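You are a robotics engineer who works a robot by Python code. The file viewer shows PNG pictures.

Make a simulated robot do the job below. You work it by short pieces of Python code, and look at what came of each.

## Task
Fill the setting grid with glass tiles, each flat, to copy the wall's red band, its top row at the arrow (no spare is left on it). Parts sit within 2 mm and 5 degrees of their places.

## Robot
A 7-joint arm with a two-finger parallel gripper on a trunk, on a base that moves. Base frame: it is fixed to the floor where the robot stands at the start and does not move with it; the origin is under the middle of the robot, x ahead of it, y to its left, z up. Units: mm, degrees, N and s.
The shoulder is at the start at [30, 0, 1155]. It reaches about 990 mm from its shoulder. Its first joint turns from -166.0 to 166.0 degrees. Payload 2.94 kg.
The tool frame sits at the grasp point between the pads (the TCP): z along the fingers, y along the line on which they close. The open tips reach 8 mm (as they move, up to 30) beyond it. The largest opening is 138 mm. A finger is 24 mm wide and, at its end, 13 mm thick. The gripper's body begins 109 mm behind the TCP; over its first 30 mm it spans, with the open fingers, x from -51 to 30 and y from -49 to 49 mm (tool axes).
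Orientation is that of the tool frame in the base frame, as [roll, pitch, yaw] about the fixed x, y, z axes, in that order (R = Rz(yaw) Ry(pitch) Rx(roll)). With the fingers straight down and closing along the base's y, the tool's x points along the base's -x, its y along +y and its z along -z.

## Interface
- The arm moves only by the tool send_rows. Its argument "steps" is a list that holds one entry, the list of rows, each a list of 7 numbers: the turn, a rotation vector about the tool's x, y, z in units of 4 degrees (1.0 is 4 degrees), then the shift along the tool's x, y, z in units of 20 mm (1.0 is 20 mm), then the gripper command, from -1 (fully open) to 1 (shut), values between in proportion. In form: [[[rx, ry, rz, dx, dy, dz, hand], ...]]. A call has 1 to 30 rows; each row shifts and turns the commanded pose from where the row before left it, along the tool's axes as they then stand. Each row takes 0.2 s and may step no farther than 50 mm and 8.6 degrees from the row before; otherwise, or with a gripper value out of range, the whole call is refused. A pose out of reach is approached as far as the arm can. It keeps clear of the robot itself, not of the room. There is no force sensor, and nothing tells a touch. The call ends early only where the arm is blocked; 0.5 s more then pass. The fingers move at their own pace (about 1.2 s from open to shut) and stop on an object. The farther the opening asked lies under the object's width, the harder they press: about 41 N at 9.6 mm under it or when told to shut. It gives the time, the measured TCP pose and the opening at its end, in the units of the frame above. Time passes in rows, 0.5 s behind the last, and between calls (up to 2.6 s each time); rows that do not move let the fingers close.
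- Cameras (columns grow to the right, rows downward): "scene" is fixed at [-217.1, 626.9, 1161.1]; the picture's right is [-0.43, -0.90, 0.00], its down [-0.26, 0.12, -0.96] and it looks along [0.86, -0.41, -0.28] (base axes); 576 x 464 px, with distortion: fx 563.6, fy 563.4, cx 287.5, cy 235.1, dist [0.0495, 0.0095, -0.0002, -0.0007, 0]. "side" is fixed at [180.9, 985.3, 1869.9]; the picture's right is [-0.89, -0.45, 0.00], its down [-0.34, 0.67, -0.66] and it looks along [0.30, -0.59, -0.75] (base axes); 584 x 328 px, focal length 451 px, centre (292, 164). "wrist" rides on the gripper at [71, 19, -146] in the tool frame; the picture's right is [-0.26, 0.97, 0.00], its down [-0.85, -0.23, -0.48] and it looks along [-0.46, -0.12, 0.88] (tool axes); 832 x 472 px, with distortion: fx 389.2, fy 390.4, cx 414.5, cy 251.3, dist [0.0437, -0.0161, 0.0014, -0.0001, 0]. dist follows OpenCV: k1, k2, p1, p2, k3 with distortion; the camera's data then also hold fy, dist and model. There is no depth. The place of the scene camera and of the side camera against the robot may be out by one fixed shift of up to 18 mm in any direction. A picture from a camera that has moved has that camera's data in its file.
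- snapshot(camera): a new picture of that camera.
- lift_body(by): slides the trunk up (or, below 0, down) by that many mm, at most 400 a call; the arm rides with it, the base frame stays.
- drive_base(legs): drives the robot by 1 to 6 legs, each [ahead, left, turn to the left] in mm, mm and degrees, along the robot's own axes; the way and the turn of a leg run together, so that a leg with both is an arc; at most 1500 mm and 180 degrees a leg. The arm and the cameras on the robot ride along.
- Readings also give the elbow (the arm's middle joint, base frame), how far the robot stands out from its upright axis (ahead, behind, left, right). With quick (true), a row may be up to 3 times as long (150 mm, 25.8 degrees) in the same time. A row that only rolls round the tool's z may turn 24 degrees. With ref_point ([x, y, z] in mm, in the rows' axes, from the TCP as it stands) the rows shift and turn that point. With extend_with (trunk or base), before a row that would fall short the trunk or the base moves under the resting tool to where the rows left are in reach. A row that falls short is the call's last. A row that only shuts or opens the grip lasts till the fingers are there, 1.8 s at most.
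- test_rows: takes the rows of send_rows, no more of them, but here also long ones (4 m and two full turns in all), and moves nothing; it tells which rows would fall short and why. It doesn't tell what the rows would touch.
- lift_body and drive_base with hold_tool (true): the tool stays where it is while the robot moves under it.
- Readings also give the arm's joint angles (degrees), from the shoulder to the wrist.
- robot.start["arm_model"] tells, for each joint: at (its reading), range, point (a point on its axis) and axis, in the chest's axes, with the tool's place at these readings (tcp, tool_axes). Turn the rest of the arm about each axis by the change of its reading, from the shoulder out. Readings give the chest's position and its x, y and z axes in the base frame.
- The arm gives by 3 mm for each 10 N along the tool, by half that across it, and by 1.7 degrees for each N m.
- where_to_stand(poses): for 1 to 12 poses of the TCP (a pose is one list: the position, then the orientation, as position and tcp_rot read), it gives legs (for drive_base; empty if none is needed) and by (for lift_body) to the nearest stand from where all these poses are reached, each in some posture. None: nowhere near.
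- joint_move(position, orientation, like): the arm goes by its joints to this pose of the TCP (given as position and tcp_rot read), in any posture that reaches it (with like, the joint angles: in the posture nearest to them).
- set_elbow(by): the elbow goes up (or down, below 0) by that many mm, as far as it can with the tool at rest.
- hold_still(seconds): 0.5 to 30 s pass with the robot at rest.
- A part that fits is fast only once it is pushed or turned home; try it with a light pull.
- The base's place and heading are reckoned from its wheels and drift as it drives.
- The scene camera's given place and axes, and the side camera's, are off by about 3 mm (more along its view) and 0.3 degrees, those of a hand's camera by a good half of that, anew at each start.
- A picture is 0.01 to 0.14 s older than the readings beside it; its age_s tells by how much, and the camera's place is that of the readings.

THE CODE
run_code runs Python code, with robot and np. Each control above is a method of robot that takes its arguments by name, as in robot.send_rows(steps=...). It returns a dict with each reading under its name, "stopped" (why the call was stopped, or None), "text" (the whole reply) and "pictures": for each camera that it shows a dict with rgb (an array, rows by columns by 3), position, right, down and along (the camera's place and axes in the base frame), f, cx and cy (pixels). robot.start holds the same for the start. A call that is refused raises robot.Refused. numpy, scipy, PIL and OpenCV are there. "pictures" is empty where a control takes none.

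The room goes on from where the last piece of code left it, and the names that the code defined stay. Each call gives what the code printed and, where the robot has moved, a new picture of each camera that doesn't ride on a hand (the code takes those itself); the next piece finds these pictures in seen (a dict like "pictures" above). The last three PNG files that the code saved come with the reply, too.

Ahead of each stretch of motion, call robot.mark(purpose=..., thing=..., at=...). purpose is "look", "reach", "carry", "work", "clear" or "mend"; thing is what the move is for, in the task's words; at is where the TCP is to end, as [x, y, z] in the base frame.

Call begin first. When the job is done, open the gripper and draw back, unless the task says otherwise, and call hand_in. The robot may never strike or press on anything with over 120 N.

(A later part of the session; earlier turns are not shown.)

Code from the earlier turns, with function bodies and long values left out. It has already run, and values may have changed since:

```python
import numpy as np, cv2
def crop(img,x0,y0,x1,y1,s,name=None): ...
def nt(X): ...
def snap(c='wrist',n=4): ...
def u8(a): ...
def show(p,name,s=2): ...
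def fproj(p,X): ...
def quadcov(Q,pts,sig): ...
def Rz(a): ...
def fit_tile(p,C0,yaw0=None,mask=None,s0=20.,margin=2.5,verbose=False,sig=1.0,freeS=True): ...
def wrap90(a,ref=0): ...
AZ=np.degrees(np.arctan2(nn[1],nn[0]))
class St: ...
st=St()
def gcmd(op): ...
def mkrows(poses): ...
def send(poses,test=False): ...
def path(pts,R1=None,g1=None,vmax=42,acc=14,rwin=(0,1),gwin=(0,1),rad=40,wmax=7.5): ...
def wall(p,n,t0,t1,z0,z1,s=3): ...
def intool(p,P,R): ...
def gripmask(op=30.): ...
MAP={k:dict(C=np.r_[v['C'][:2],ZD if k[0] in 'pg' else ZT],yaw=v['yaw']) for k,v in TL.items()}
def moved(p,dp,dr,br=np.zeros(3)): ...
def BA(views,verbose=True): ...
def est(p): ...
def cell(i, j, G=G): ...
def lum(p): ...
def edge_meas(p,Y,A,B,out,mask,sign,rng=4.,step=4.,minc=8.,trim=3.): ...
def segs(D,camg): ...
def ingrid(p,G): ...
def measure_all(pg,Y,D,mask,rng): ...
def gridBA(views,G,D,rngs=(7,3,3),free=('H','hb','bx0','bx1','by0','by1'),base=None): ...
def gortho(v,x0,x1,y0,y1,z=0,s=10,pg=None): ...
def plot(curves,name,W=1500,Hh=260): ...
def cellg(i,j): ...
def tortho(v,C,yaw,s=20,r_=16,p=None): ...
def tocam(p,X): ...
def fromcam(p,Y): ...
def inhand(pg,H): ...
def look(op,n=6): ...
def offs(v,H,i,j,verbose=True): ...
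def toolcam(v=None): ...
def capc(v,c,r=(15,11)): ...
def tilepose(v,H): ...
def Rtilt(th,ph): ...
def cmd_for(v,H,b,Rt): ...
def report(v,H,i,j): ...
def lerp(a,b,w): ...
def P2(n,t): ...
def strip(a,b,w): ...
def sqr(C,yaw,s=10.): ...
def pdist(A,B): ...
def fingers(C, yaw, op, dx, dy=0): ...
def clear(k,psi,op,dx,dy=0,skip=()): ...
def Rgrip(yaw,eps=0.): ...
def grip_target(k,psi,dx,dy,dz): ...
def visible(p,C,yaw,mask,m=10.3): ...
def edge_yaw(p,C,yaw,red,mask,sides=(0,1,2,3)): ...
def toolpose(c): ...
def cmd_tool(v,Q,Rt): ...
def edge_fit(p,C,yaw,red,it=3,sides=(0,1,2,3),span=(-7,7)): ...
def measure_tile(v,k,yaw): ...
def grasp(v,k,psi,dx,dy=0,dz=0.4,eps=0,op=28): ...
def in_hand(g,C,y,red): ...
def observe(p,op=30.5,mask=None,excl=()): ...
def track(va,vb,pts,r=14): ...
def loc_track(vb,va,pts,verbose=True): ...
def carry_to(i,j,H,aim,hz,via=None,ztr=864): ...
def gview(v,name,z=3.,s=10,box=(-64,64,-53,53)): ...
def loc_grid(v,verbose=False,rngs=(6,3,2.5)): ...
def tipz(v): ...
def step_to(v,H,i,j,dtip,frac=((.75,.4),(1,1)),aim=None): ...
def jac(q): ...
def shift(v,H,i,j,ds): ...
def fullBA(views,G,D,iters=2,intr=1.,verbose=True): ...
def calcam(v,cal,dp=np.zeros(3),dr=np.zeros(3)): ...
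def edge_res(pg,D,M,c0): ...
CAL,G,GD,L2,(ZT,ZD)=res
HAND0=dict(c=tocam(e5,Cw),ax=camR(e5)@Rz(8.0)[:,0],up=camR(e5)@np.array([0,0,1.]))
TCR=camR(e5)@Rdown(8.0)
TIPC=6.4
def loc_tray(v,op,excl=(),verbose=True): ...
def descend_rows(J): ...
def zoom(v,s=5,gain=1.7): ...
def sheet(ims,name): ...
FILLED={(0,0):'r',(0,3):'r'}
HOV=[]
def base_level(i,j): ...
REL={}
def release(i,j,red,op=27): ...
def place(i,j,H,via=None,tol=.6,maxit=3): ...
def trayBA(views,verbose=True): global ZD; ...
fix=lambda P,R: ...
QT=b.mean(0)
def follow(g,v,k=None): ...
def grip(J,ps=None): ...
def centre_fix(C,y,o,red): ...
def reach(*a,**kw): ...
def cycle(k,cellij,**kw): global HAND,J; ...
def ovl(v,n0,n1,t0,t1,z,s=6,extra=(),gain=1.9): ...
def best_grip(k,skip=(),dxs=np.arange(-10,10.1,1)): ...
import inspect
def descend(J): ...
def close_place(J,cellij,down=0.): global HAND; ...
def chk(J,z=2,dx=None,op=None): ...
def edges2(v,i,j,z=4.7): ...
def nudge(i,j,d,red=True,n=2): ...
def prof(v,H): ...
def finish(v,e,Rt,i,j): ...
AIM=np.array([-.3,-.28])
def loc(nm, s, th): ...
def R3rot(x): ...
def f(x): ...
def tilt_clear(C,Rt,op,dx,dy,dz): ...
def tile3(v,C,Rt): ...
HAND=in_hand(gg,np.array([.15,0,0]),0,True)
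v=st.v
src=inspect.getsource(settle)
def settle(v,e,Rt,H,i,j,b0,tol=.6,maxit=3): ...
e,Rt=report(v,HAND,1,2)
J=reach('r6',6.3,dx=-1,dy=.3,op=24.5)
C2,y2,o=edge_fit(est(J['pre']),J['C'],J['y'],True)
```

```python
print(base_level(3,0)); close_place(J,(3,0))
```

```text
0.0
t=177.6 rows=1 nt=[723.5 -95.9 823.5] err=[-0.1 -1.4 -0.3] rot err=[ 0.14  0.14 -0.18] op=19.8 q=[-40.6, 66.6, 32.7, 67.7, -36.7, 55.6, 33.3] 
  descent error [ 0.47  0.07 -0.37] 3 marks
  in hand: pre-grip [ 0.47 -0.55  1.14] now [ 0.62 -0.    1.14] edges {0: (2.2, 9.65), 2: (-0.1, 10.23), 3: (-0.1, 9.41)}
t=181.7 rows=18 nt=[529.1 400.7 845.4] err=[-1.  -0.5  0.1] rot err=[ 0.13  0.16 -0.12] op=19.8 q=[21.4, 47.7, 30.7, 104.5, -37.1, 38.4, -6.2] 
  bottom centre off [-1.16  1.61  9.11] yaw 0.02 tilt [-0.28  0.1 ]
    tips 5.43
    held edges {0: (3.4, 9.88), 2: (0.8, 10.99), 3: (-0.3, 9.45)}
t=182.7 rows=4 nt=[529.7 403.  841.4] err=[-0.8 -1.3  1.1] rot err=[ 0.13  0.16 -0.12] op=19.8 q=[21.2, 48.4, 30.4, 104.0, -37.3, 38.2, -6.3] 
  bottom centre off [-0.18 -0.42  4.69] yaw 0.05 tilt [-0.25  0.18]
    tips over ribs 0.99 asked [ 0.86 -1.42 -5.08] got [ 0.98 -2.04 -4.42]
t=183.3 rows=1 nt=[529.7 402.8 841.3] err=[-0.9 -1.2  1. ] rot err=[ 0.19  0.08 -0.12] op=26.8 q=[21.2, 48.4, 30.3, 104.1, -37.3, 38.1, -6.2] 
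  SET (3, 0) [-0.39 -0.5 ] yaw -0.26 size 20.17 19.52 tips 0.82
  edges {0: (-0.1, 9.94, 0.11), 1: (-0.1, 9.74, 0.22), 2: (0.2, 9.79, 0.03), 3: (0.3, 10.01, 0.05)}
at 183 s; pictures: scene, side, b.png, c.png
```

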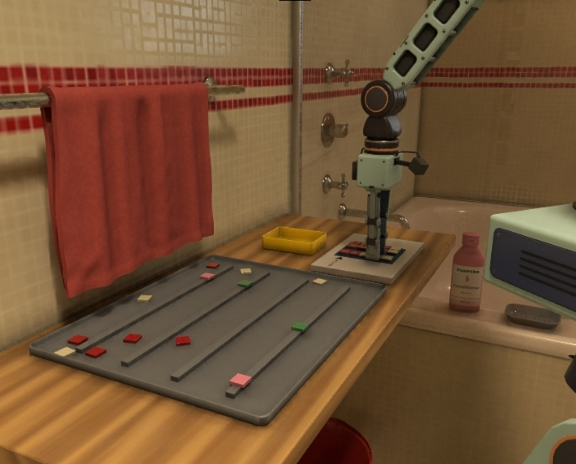

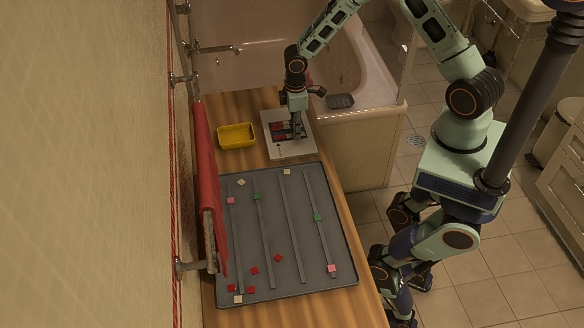

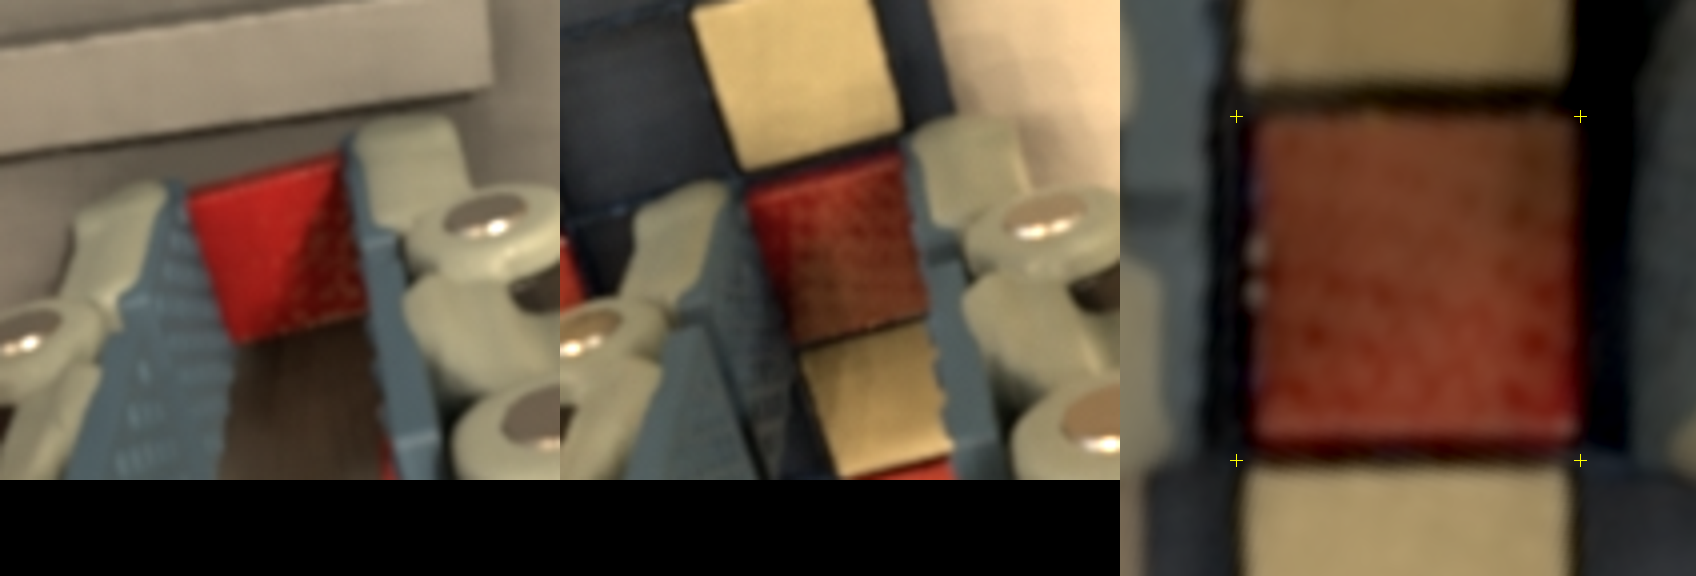

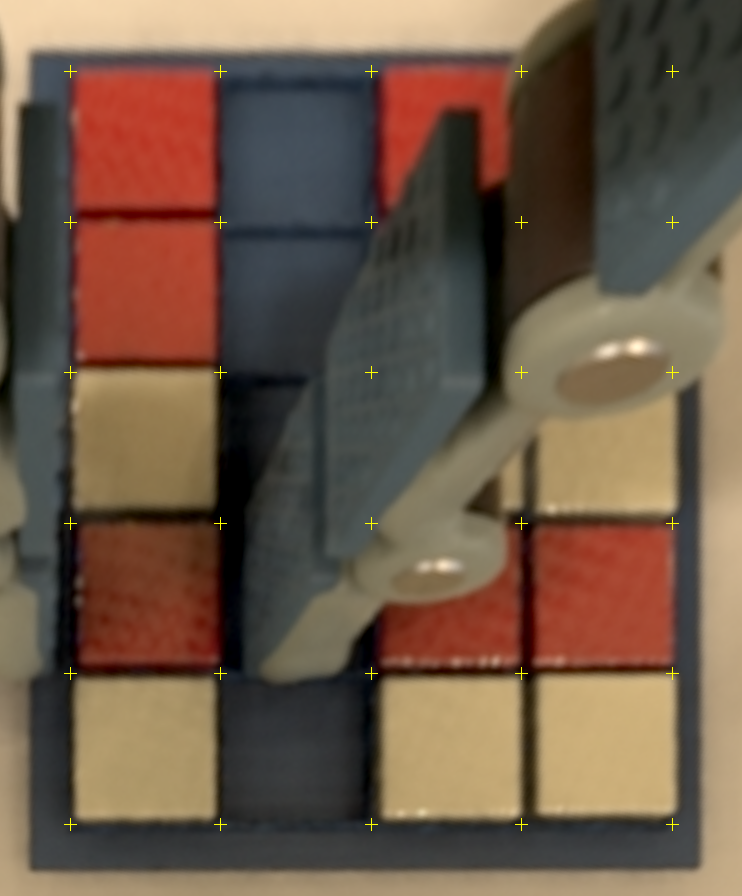

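```python
print(best_grip('r5'), nt(MAP['r5']['C']), wrap90(MAP['r5']['yaw']-AZ))
J=reach('r5',43.2,dx=-10,op=23.5); chk(J)
```

```text
[(43.2, 23, -10.0, 0, 1.1, (1.1, 'rib3', 731.7)), (-46.8, 23, -10.0, -0.5, 1.0, (1.0, 'rib3', 731.7))] [673.8 -36.  797.1] 43.176964200425985
r5 clearance (0.9, 'rib3', 731.7)
t=186.8 rows=15 nt=[666.4 -28.8 832.7] err=[ 0.7 -0.8 -0.6] rot err=[0.01 0.1  0.02] op=23.3 q=[-26.7, 59.3, 40.0, 89.4, -46.7, 49.3, 3.2] 
  tray fit: d [-0.01 -0.25  0.18 -0.05 -0.13 -0.01] cam-cmd [ 1.88 -1.18  0.13] {'r8': [0.2, -0.5], 'c10': [-0.5, 0.4]}
  r5: moved [-0.32 -0.59] size 21.01 x 19.04 yaw map 43.18 now 41.93 [41.8, 40.1, 42.4, 42.1]
  tool now [-10.79  -1.19   8.42]
ZD 805.01 slope [ 0.06 -0.57] cost 39.2 51
  r5: moved [-0.34 -0.67] size 20.99 x 19.04 yaw map 43.18 now 41.95 [41.8, 40.1, 42.4, 42.2]
  tool after map update [-10.75  -1.19   8.36]
at 187 s; pictures: scene, side, a.png, b.png
```

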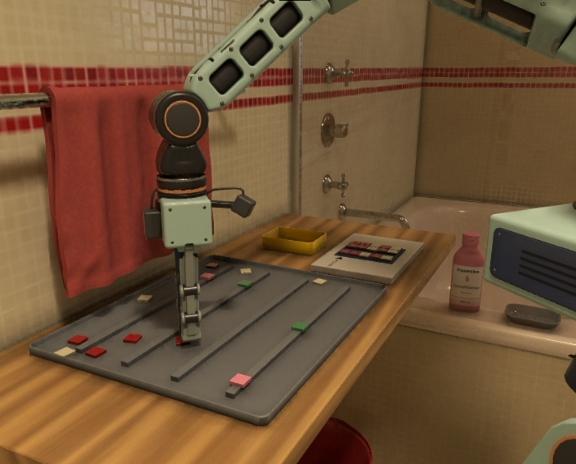

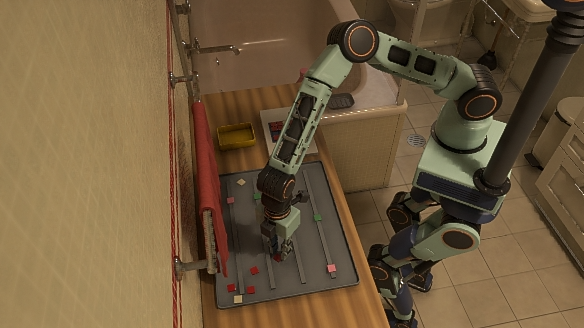

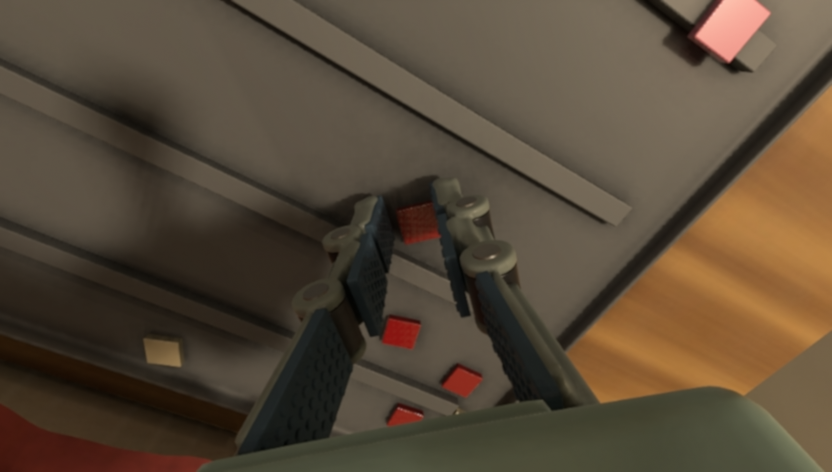

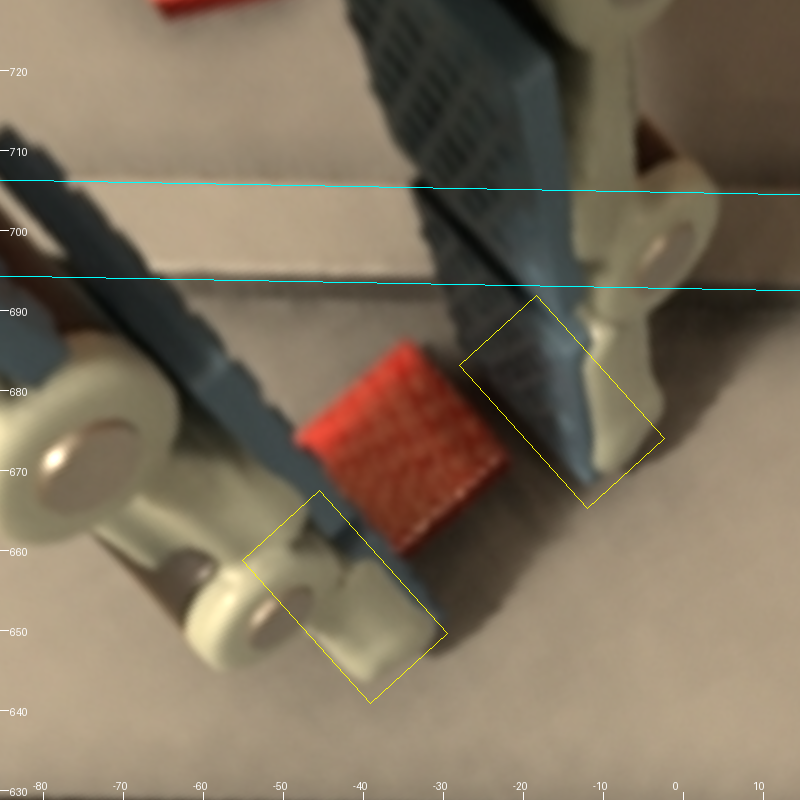

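```python
J['dx']=-9.7; J['dy']=.2
d=descend(J); zoom(J['pre'],5,2.2).save('a.png')
C2,y2,o=edge_fit(est(J['pre']),J['C'],J['y'],True); print((Rz(y2).T@(C2-J['C'])).round(2),round(y2-J['y'],2),{i:round(a[2],2) for i,a in o.items()}, 'cmd z',st.P[2].round(2))
```

```text
t=187.6 rows=3 nt=[665.8 -30.6 824.7] err=[ 0.3 -1.   0.3] rot err=[-0.1   0.02 -0.08] op=23.3 q=[-27.5, 60.1, 39.1, 89.1, -46.8, 48.4, 4.8] 
  descent error [-0.23  0.65  0.01] 1 marks
  tool at tile [-8.9   0.46 -0.46] wanted -9.7 0.2 -0.55
[-0.35  0.35  0.  ] -0.32 {0: 10.51, 1: 10.24, 2: 10.51, 3: 10.24} cmd z 824.4
at 188 s; pictures: scene, side, a.png
```

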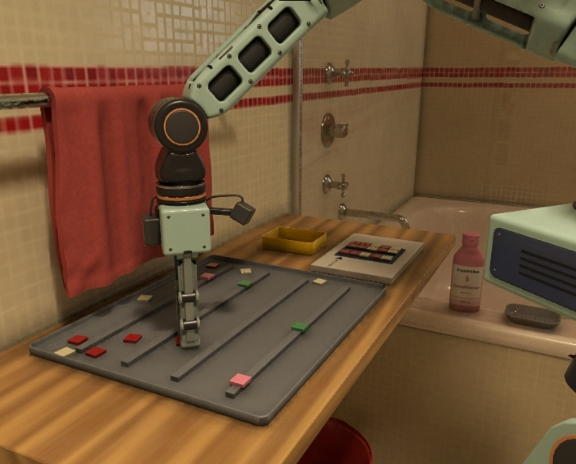

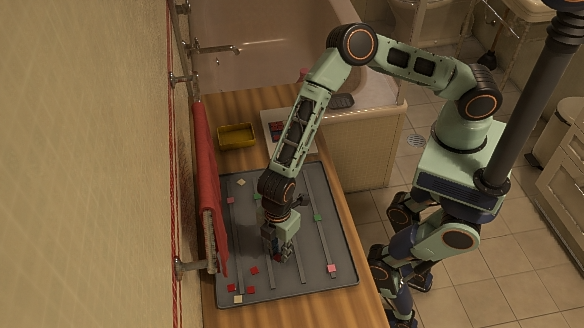

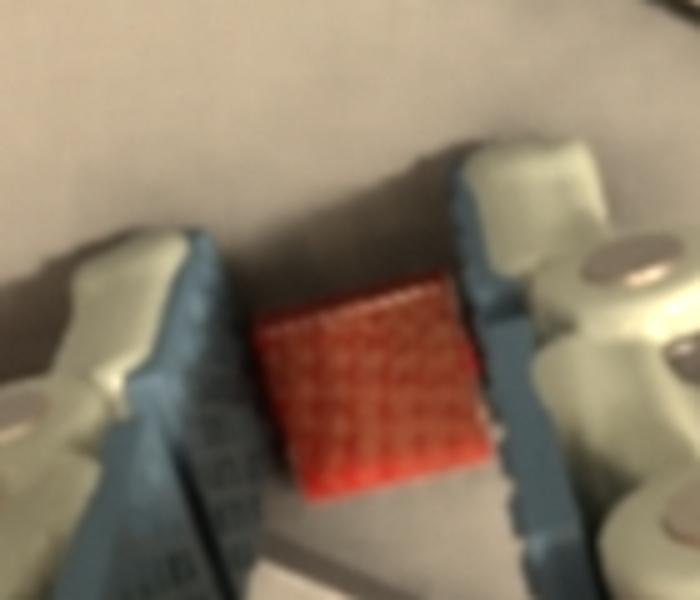

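```python
close_place(J,(0,1),down=.15)
```

```text
t=188.5 rows=3 nt=[665.8 -30.5 824.9] err=[ 0.4 -1.1  0.6] rot err=[-0.1   0.02 -0.08] op=19.6 q=[-27.5, 60.0, 39.1, 89.1, -46.8, 48.4, 4.8] 
  descent error [-0.03  0.64  0.08] 1 marks
  in hand: pre-grip [ 8.84 -0.14  0.51] now [8.98 0.   0.51] edges {0: (0.1, 10.18), 2: (0.1, 10.79), 3: (-0.1, 9.59)}
t=192.2 rows=16 nt=[585.6 424.2 848. ] err=[-0.2 -1.   1. ] rot err=[ 0.18  0.09 -0.22] op=19.6 q=[18.3, 54.3, 32.1, 90.5, -36.3, 46.3, -8.5] 
  bottom centre off [-0.78 -0.58 10.44] yaw 0.00 tilt [-0.05  0.23]
    tips 5.39
    held edges {0: (1.0, 9.93), 2: (-1.5, 11.01), 3: (-1.7, 9.53)}
t=193.2 rows=4 nt=[586.2 423.7 842.1] err=[-0.2 -0.9  0.1] rot err=[ 0.18  0.09 -0.22] op=19.6 q=[18.0, 54.8, 31.7, 90.3, -36.5, 45.9, -8.3] 
  bottom centre off [-0.07  0.09  5.34] yaw -0.01 tilt [-0.15  0.25]
    tips over ribs 2.27 asked [ 0.48  0.3  -5.04] got [ 0.7   0.66 -5.1 ]
t=193.8 rows=1 nt=[586.2 423.6 842.5] err=[-0.3 -0.8  0.5] rot err=[ 0.18  0.09 -0.22] op=26.8 q=[18.0, 54.8, 31.8, 90.3, -36.5, 45.9, -8.3] 
  SET (0, 1) [ 0.43 -0.34] yaw 0.1 size 21.11 19.71 tips 2.68
  edges {0: (0.2, 11.18, 0.03), 1: (1.8, 9.81, 0.13), 2: (2.2, 9.64, 0.06), 3: (0.2, 9.99, 0.09)}
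at 194 s; pictures: scene, side, b.png, c.png
```

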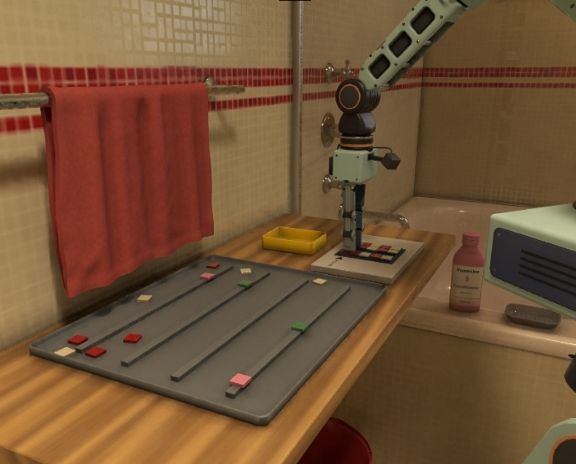

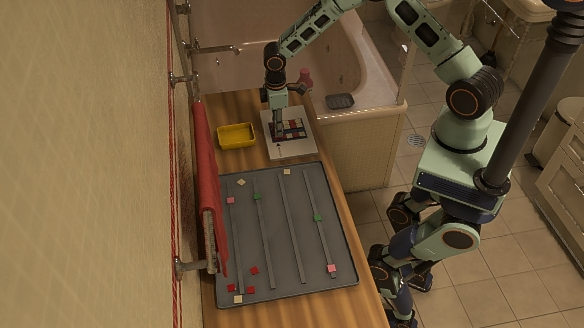

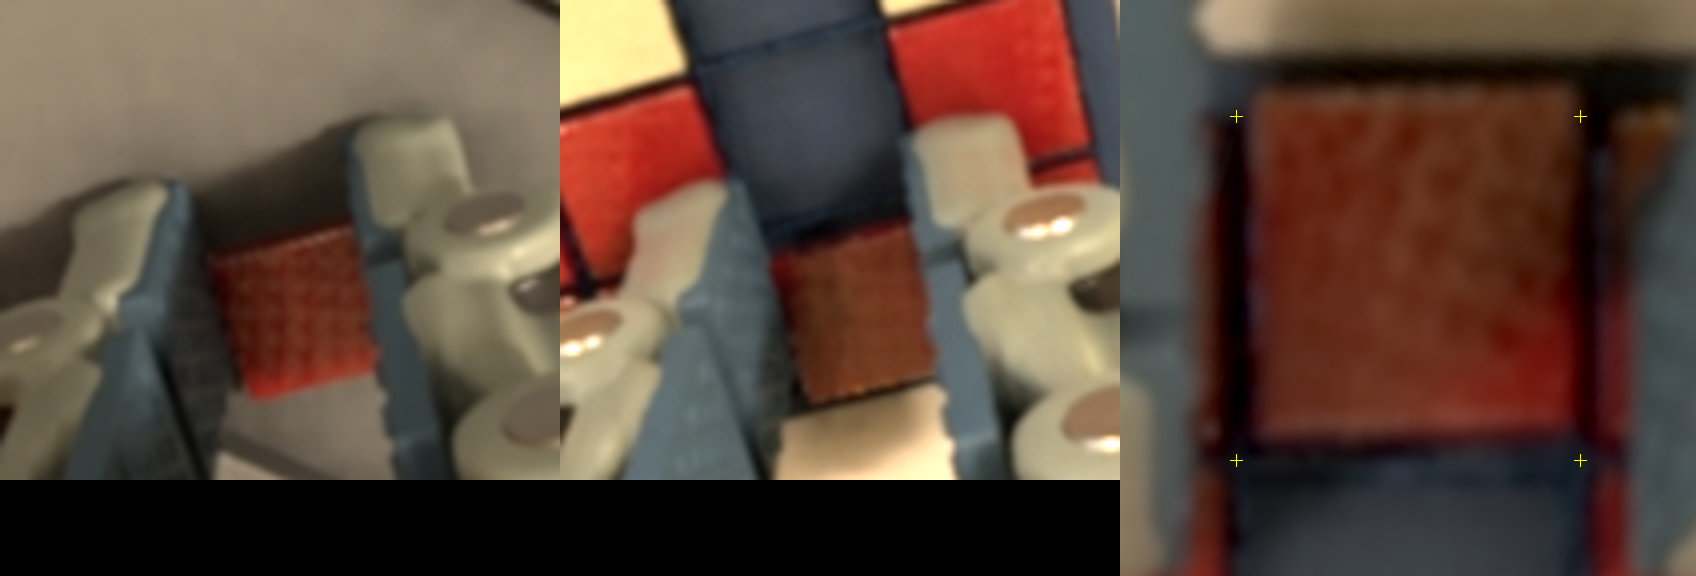

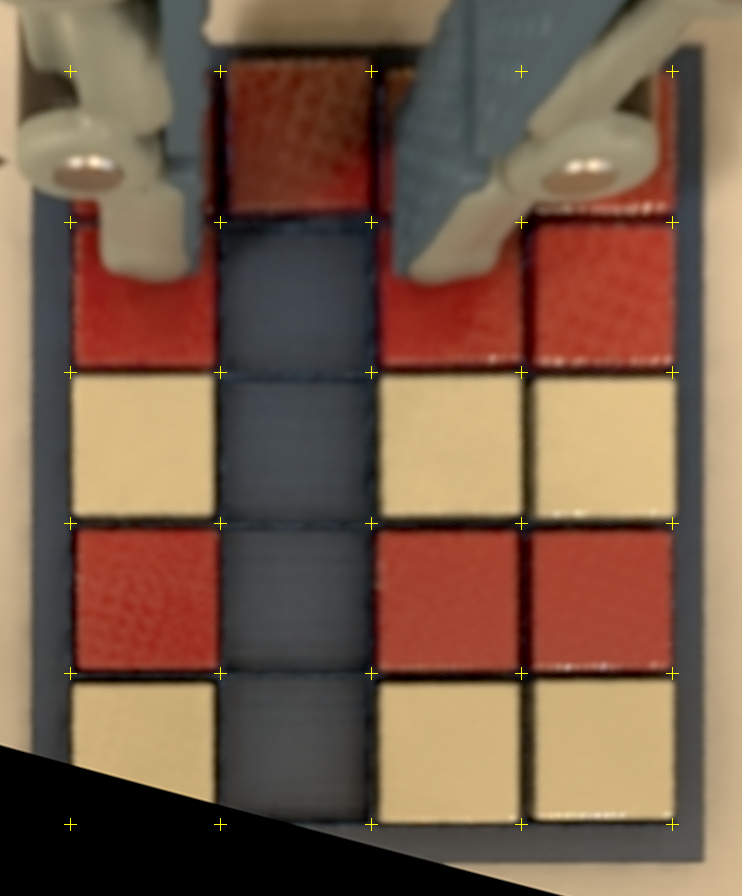

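```python
v=st.v; loc_grid(v); Q=toolpose(v['pg'])[0]-cellg(0,1); h=tipz(v)-TIPC; print(Q.round(2),h)
Rg=Rz(G['yaw']); a=st.P.copy(); D=np.array([24.3-Q[0],19.9-Q[1],2.2-h])
robot.mark(purpose='mend',thing='red tile resting on the frame of the setting grid',at=[float(x) for x in a+Rg@(D+[-3.5,0,0])])
pts=[[.08*D[0],0,3.2],[.35*D[0],.15*D[1],5.2],[.72*D[0],.6*D[1],5.5],[.97*D[0],.92*D[1],4.8],[D[0],D[1],2.0],D]
send([(a+Rg@np.array(p_,float),st.R,st.g) for p_ in pts]); v=look(st.op,12); loc_grid(v); st.v=v
print('tool in cell',(toolpose(v['pg'])[0]-cellg(0,1)).round(2),'tips',round(tipz(v)-TIPC,2),edges2(v,0,1)); c=cellg(0,1)
gview(v,'a.png',z=4.7,s=14,box=(c[0]-22,c[0]+30,c[1]-35,c[1]+35))
```

```text
[-8.86  0.24  9.25] 2.6782645544552075
t=195.3 rows=6 nt=[618.6 405.  841.3] err=[-0.7 -1.8 -0.2] rot err=[ 0.12  0.17 -0.22] op=26.8 q=[13.4, 56.8, 31.5, 85.8, -35.8, 48.0, -6.2] 
tool in cell [23.64 19.99  8.52] tips 1.93 {0: (1.6, 10.63, 0.05), 1: (0.8, 9.48, 0.03), 2: (1.7, 9.56, 0.02), 3: (-0.9, 10.37, 0.02)}
at 195 s; pictures: scene, side, a.png
```

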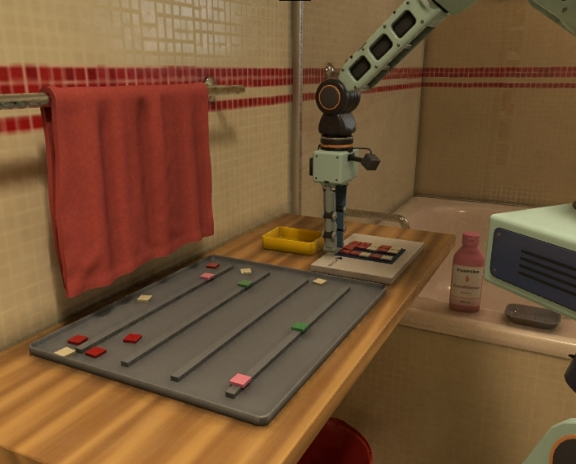

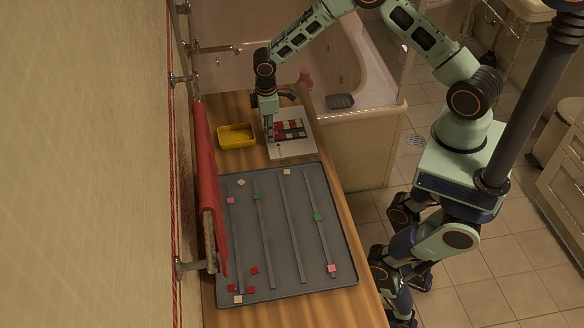

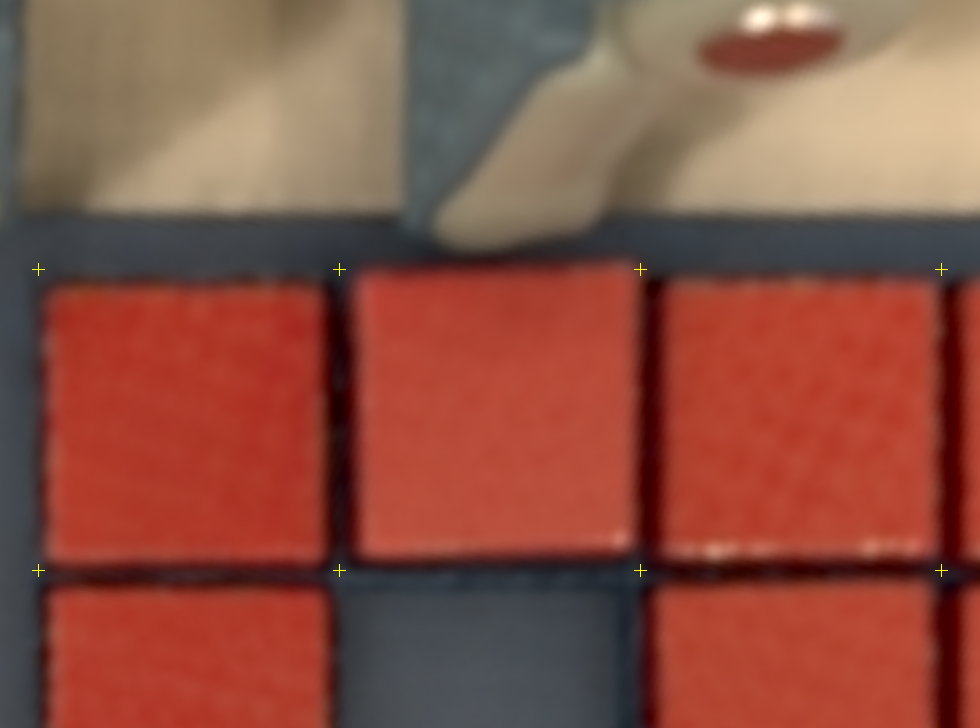

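```python
v=nudge(0,1,[-3.4,0,.15],n=3); c=cellg(0,1)
gview(v,'a.png',z=4.7,s=14,box=(c[0]-22,c[0]+30,c[1]-35,c[1]+35))
```

```text
t=196.2 rows=3 nt=[615.4 404.8 841. ] err=[-0.7 -1.6 -0.6] rot err=[ 0.18  0.09 -0.22] op=26.8 q=[13.7, 56.4, 31.5, 86.6, -35.8, 47.6, -6.2] 
tool in cell [20.53 19.75  8.5 ] tips 1.93 {0: (-0.6, 8.93, 0.36), 1: (0.1, 9.58, 0.04), 2: (0.0, 10.27, 0.03), 3: (-0.0, 10.03, 0.03)}
at 196 s; pictures: scene, side, a.png
```

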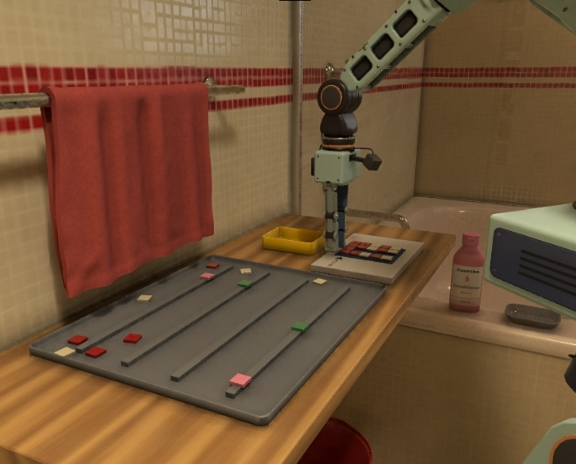

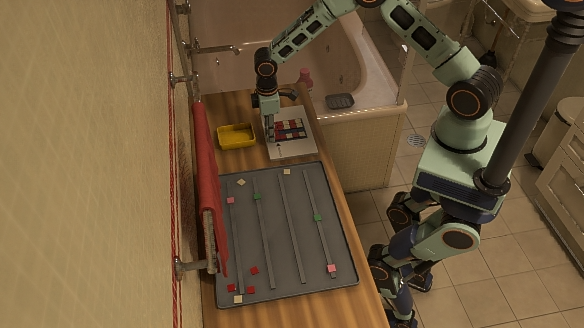

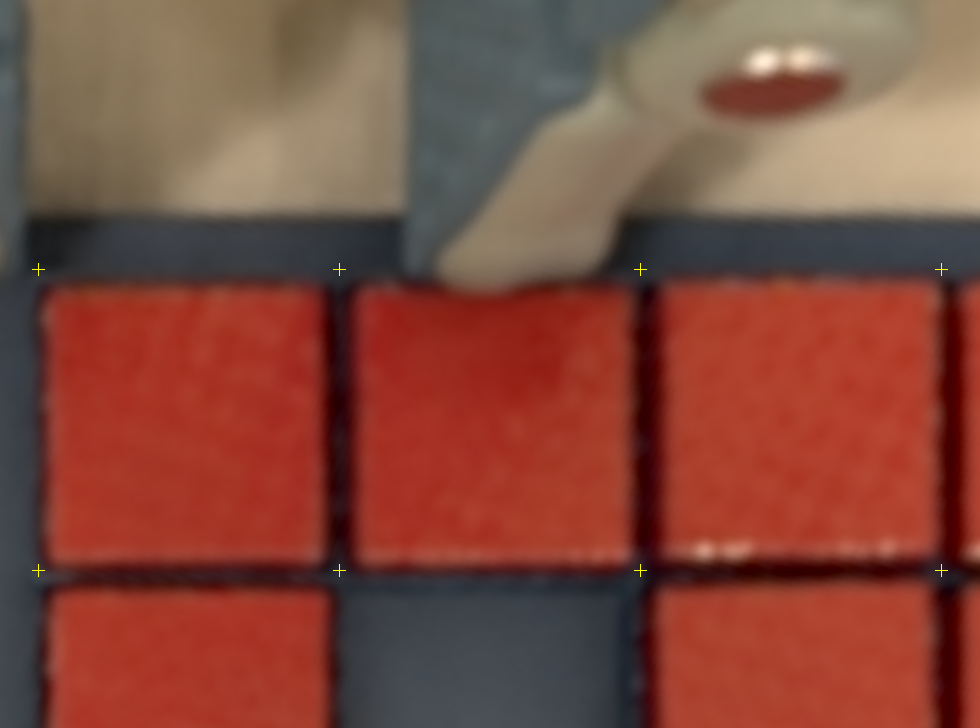

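```python
AIM=np.array([-.42,-.25])
print(nt(MAP['r7']['C']),wrap90(MAP['r7']['yaw']-AZ),clear('r7',14.1,27,-8))
J=reach('r7',14.1,dx=-8,op=27,eps=1.5,dz=-.6); chk(J)
```

```text
[741.  -60.3 797. ] 14.143327949273576 (8.9, 'rib3', 792.7)
r7 clearance (8.9, 'rib3', 792.7)
t=199.9 rows=16 nt=[731.  -58.3 833.9] err=[-1.1 -1.4  0.7] rot err=[ 0.04  0.22 -0.38] op=26.8 q=[-35.0, 64.7, 34.9, 71.6, -39.3, 53.9, 24.5] 
  tray fit: d [ 0.17 -0.4  -0.43 -0.04 -0.06 -0.05] cam-cmd [ 0.84 -0.97  0.53] {'c10': [-0.4, 0.1]}
  r7: moved [ 0.86 -0.75] size 20.30 x 18.91 yaw map 14.14 now 13.62 [13.5, 12.4, 13.6, 14.9]
  tool now [-9.5  -0.04  8.7 ]
ZD 805.0 slope [ 0.01 -0.64] cost 37.6 53
  r7: moved [ 0.89 -0.8 ] size 20.31 x 18.93 yaw map 14.14 now 13.62 [13.5, 12.5, 13.6, 14.9]
  tool after map update [-9.53 -0.04  8.75]
at 200 s; pictures: scene, side, a.png, b.png
```

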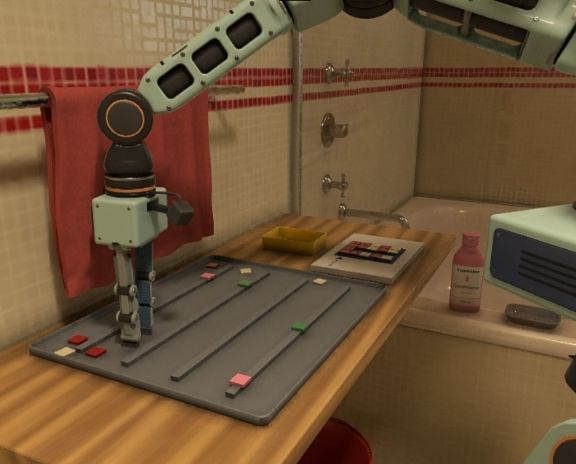

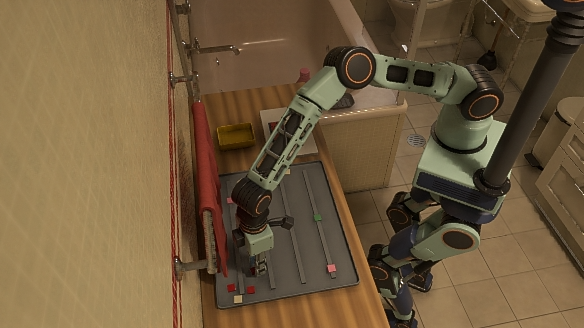

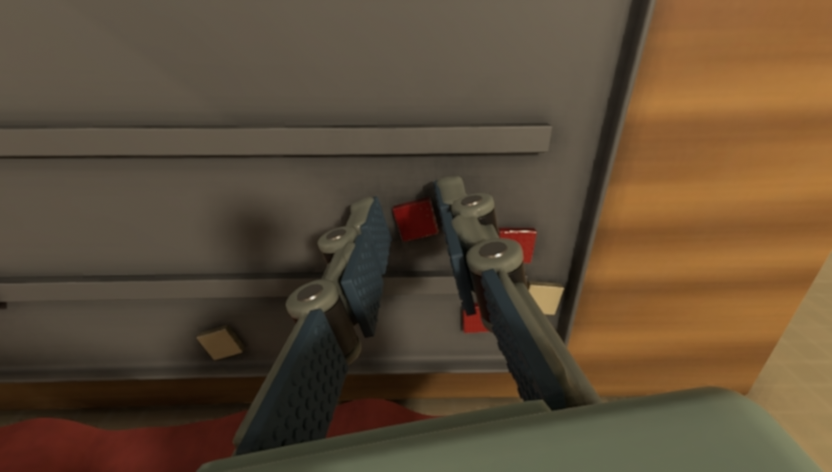

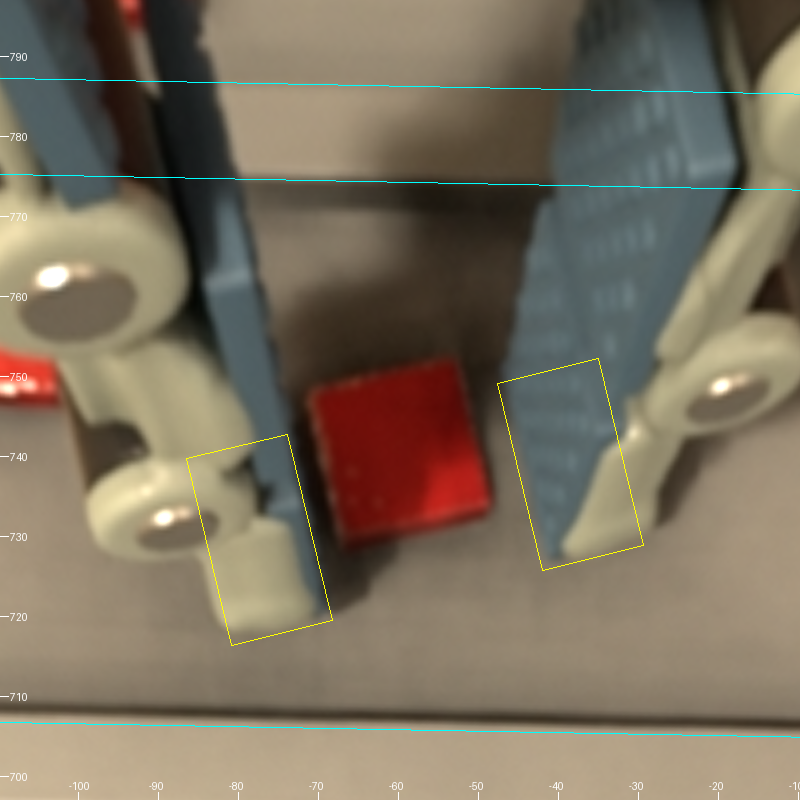

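```python
J['dy']=.25
d=descend(J); zoom(J['pre'],5,2.2).save('a.png')
C2,y2,o=edge_fit(est(J['pre']),J['C'],J['y'],True); print((Rz(y2).T@(C2-J['C'])).round(2),round(y2-J['y'],2),{i:round(a[2],2) for i,a in o.items()}, 'cmd z',st.P[2].round(2))
s_=snap('side',8); crop(u8(s_['rgb']*1.5),180,150,310,315,6).save('b.png')
```

```text
t=200.8 rows=3 nt=[734.6 -58.5 823.6] err=[ 0.8 -0.4 -0.2] rot err=[ 0.04  0.22 -0.38] op=26.8 q=[-35.4, 65.9, 34.5, 70.6, -39.5, 53.5, 24.4] 
  descent error [0.25 0.02 0.09] 1 marks
  tool at tile [-7.48  0.04 -0.35] wanted -8 0.25 -0.6
[-0.49  0.31  0.  ] 0.41 {0: 10.19, 1: 9.55, 2: 10.15, 3: 9.55} cmd z 823.83
at 201 s; pictures: scene, side, a.png, b.png
```

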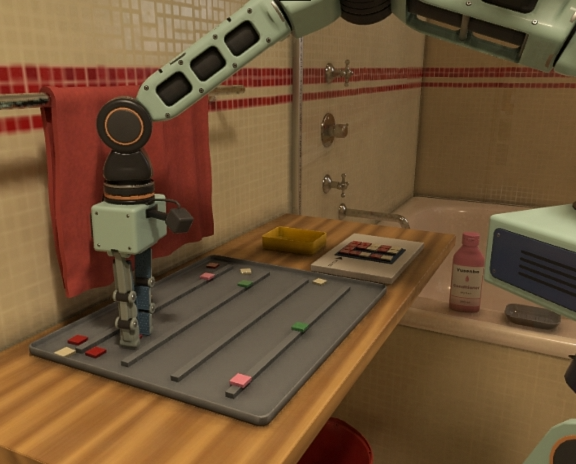

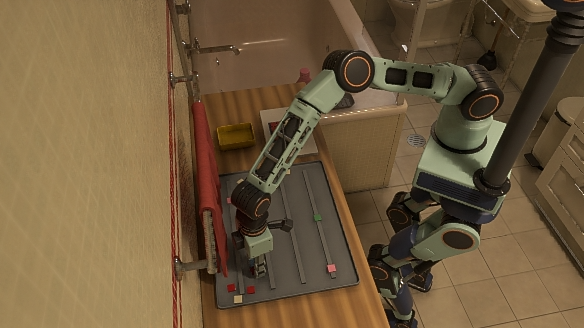

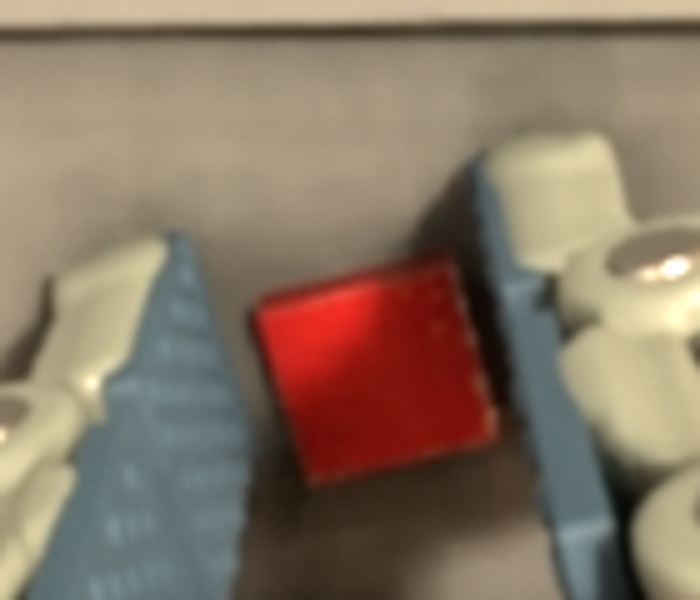

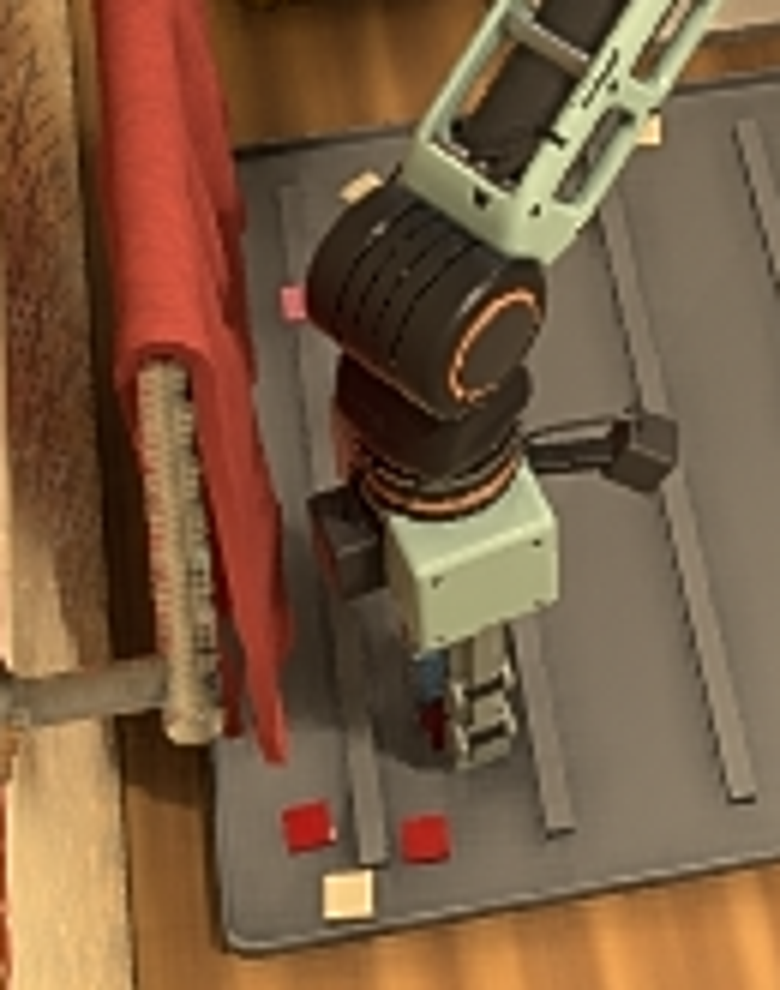

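```python
def place2(i,j,H,tol=.5,maxit=3):
    b0=base_level(i,j); ff=np.mean(HOV[-5:],0)
    Rc=np.c_[H['ax'],np.cross(H['up'],H['ax']),H['up']]; Rt=Rc.T@TCR; ct=TCR.T@(H['c']-HAND0['c'])
    low=min((Rt@(np.array([x,y,0])-ct))[2] for x in(-11,11) for y in(-20,20)); hz=TIPC+b0+4.0-low-4
    r=carry_to(i,j,H,AIM-ff[:2],hz-ff[2],None); assert not r['stopped']
    v=look(19.5,8); e,Rt=report(v,H,i,j); HOV.append(e-np.r_[AIM-ff[:2],hz-ff[2]]); print('    tips',round(tipz(v)-TIPC-b0,2)); assert st.op>18.8; st.v=v
    sheet([zoom(J['g'],6,2.2),zoom(v,6,2.6)],'a.png')
    ds,A=prof(J['g'],H); _,B=prof(v,H)
    for d_,a_,b_ in zip(ds,A,B):
        if 8<=abs(d_)<=12.5 and d_%.5==0: print(d_,a_.round(0),b_.round(0))
    return v,e,Rt
HAND=grip(J,ps=[(st.P+[0,0,-.3],st.R,st.g)])
v,e,Rt=place2(1,1,HAND)
```

```text
t=201.7 rows=3 nt=[734.4 -58.7 823.2] err=[ 0.6 -0.4 -0.3] rot err=[0.18 0.24 0.13] op=19.5 q=[-35.3, 65.9, 34.5, 70.7, -39.6, 53.5, 23.9] 
  descent error [ 0.02 -0.3   0.  ] 1 marks
  in hand: pre-grip [ 7.62 -0.5   0.68] now [ 7.96 -0.    0.68] edges {0: (0.2, 10.27), 2: (0.9, 10.47), 3: (-2.0, 9.56)}
t=205.5 rows=17 nt=[563.1 423.3 847.2] err=[-1.5 -1.4  0.2] rot err=[ 0.   -0.07 -0.22] op=19.5 q=[21.1, 51.5, 31.9, 96.5, -36.8, 41.5, -8.3] 
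  bottom centre off [-0.72  0.25 10.42] yaw -0.13 tilt [ 0.01 -0.08]
    tips 5.0
-12.5 [41. 35. 29.] [5. 4. 5.]
-12.0 [41. 33. 27.] [8. 4. 5.]
-11.5 [41. 29. 23.] [15.  5.  6.]
-11.0 [41. 22. 17.] [22.  7.  8.]
-10.5 [43. 17. 13.] [28.  8.  9.]
-10.0 [50. 17. 12.] [33. 11.  9.]
-9.5 [58. 18. 13.] [38. 15. 11.]
-9.0 [63. 17. 13.] [41. 18. 12.]
-8.5 [63. 14. 10.] [41. 19. 11.]
-8.0 [63. 11.  7.] [41. 19. 11.]
8.0 [49.  6.  3.] [44. 23. 12.]
8.5 [49.  7.  4.] [44. 23. 12.]
9.0 [49. 10.  6.] [46. 24. 13.]
9.5 [47. 14.  9.] [48. 25. 14.]
10.0 [40. 15. 10.] [47. 24. 13.]
10.5 [30. 14.  8.] [42. 19.  9.]
11.0 [23. 12.  7.] [39. 15.  6.]
11.5 [20. 13.  8.] [39. 15.  7.]
12.0 [21. 15.  9.] [40. 15.  8.]
12.5 [21. 16. 10.] [42. 16.  8.]
at 206 s; pictures: scene, side, a.png
```

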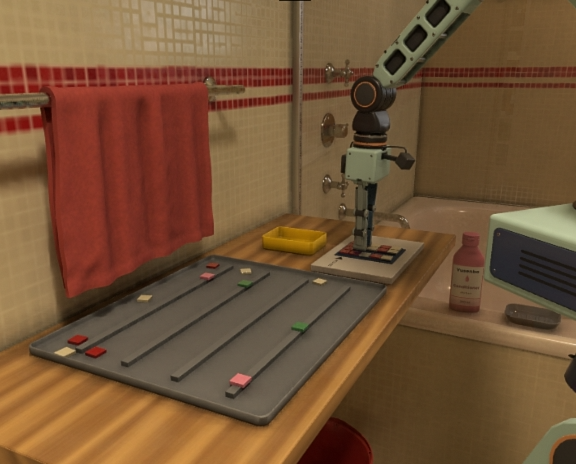

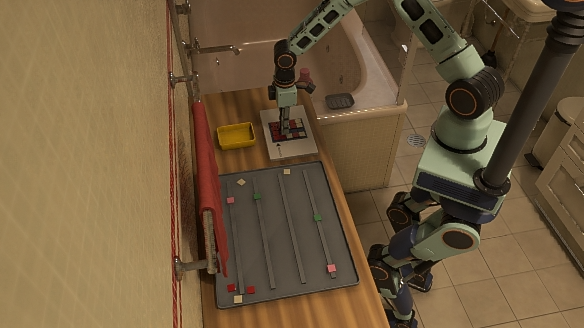

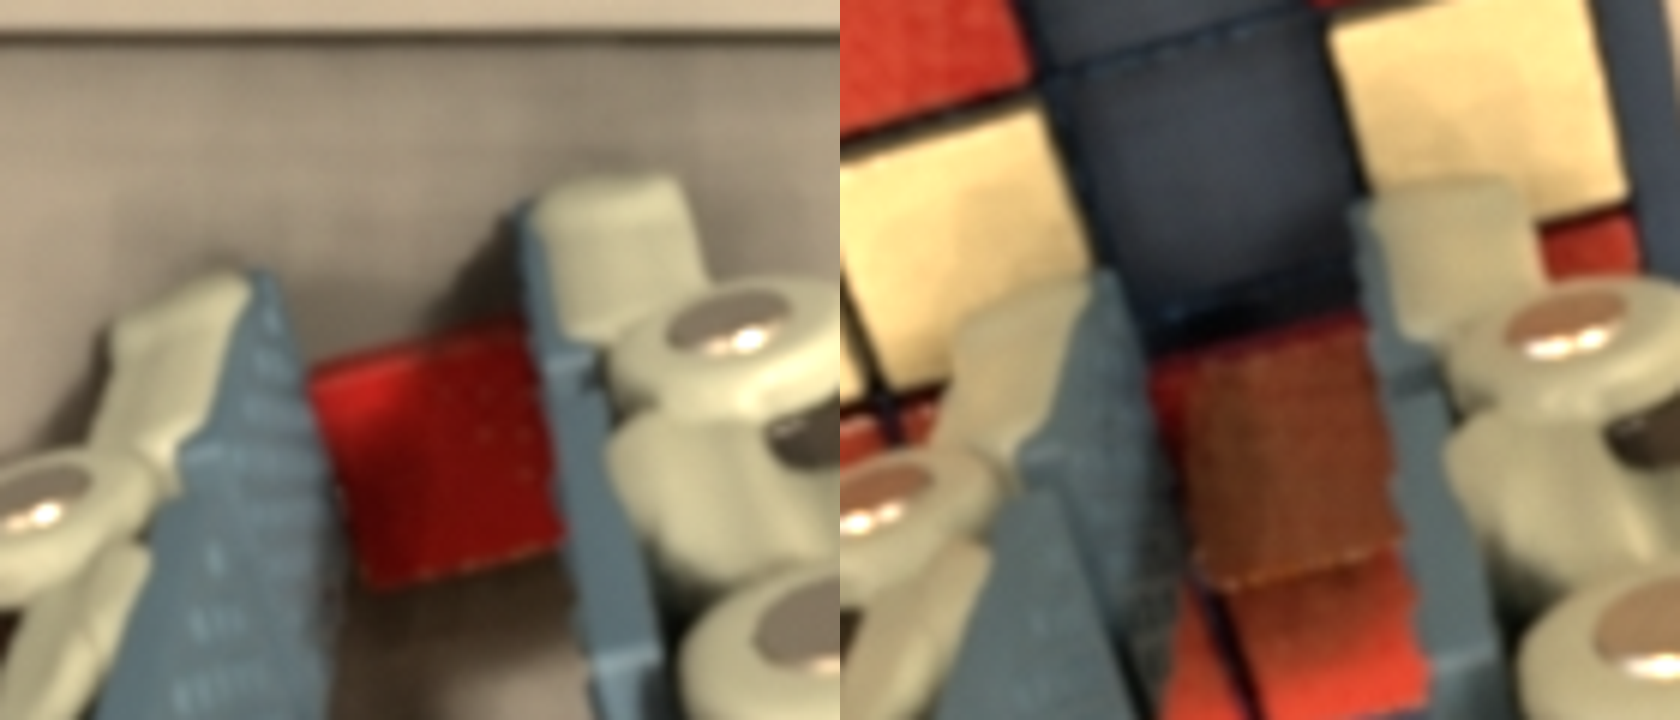

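```python
HAND['c']=HAND['c']+.5*HAND['ax']
def finish(v,e,Rt,i,j,tol=.5):
    im=settle(v,e,Rt,HAND,i,j,base_level(i,j),tol=tol); sheet([zoom(J['g'],4),zoom(REL[(i,j)][0],4,2.4),im],'b.png'); gview(st.v,'c.png',s=7)
e,Rt=report(v,HAND,1,1); finish(v,e,Rt,1,1,tol=.52)
```

```text
bottom centre off [-0.22  0.25 10.42] yaw -0.13 tilt [ 0.01 -0.08]
t=206.7 rows=4 nt=[563.  423.6 842.1] err=[-1.4 -1.2 -0.2] rot err=[-0.08 -0.13 -0.22] op=19.5 q=[20.8, 52.1, 31.6, 96.3, -37.0, 41.1, -8.2] 
  bottom centre off [-0.11 -0.29  5.71] yaw -0.13 tilt [-0.01 -0.07]
    tips over ribs 2.3 asked [-0.2  -0.5  -4.65] got [ 0.11 -0.54 -4.71]
t=207.5 rows=1 nt=[563.2 423.6 842.5] err=[-1.3 -1.1  0.2] rot err=[ 0.2   0.33 -0.31] op=26.6 q=[21.0, 52.3, 31.9, 95.8, -36.7, 41.9, -8.7] 
  SET (1, 1) [-0.82  0.11] yaw -0.52 size 20.3 19.38 tips 2.57
  edges {0: (-0.4, 10.09, 0.12), 1: (0.9, 9.99, 0.07), 2: (0.3, 9.68, 0.08), 3: (-0.9, 9.56, 0.12)}
at 208 s; pictures: scene, side, b.png, c.png
```

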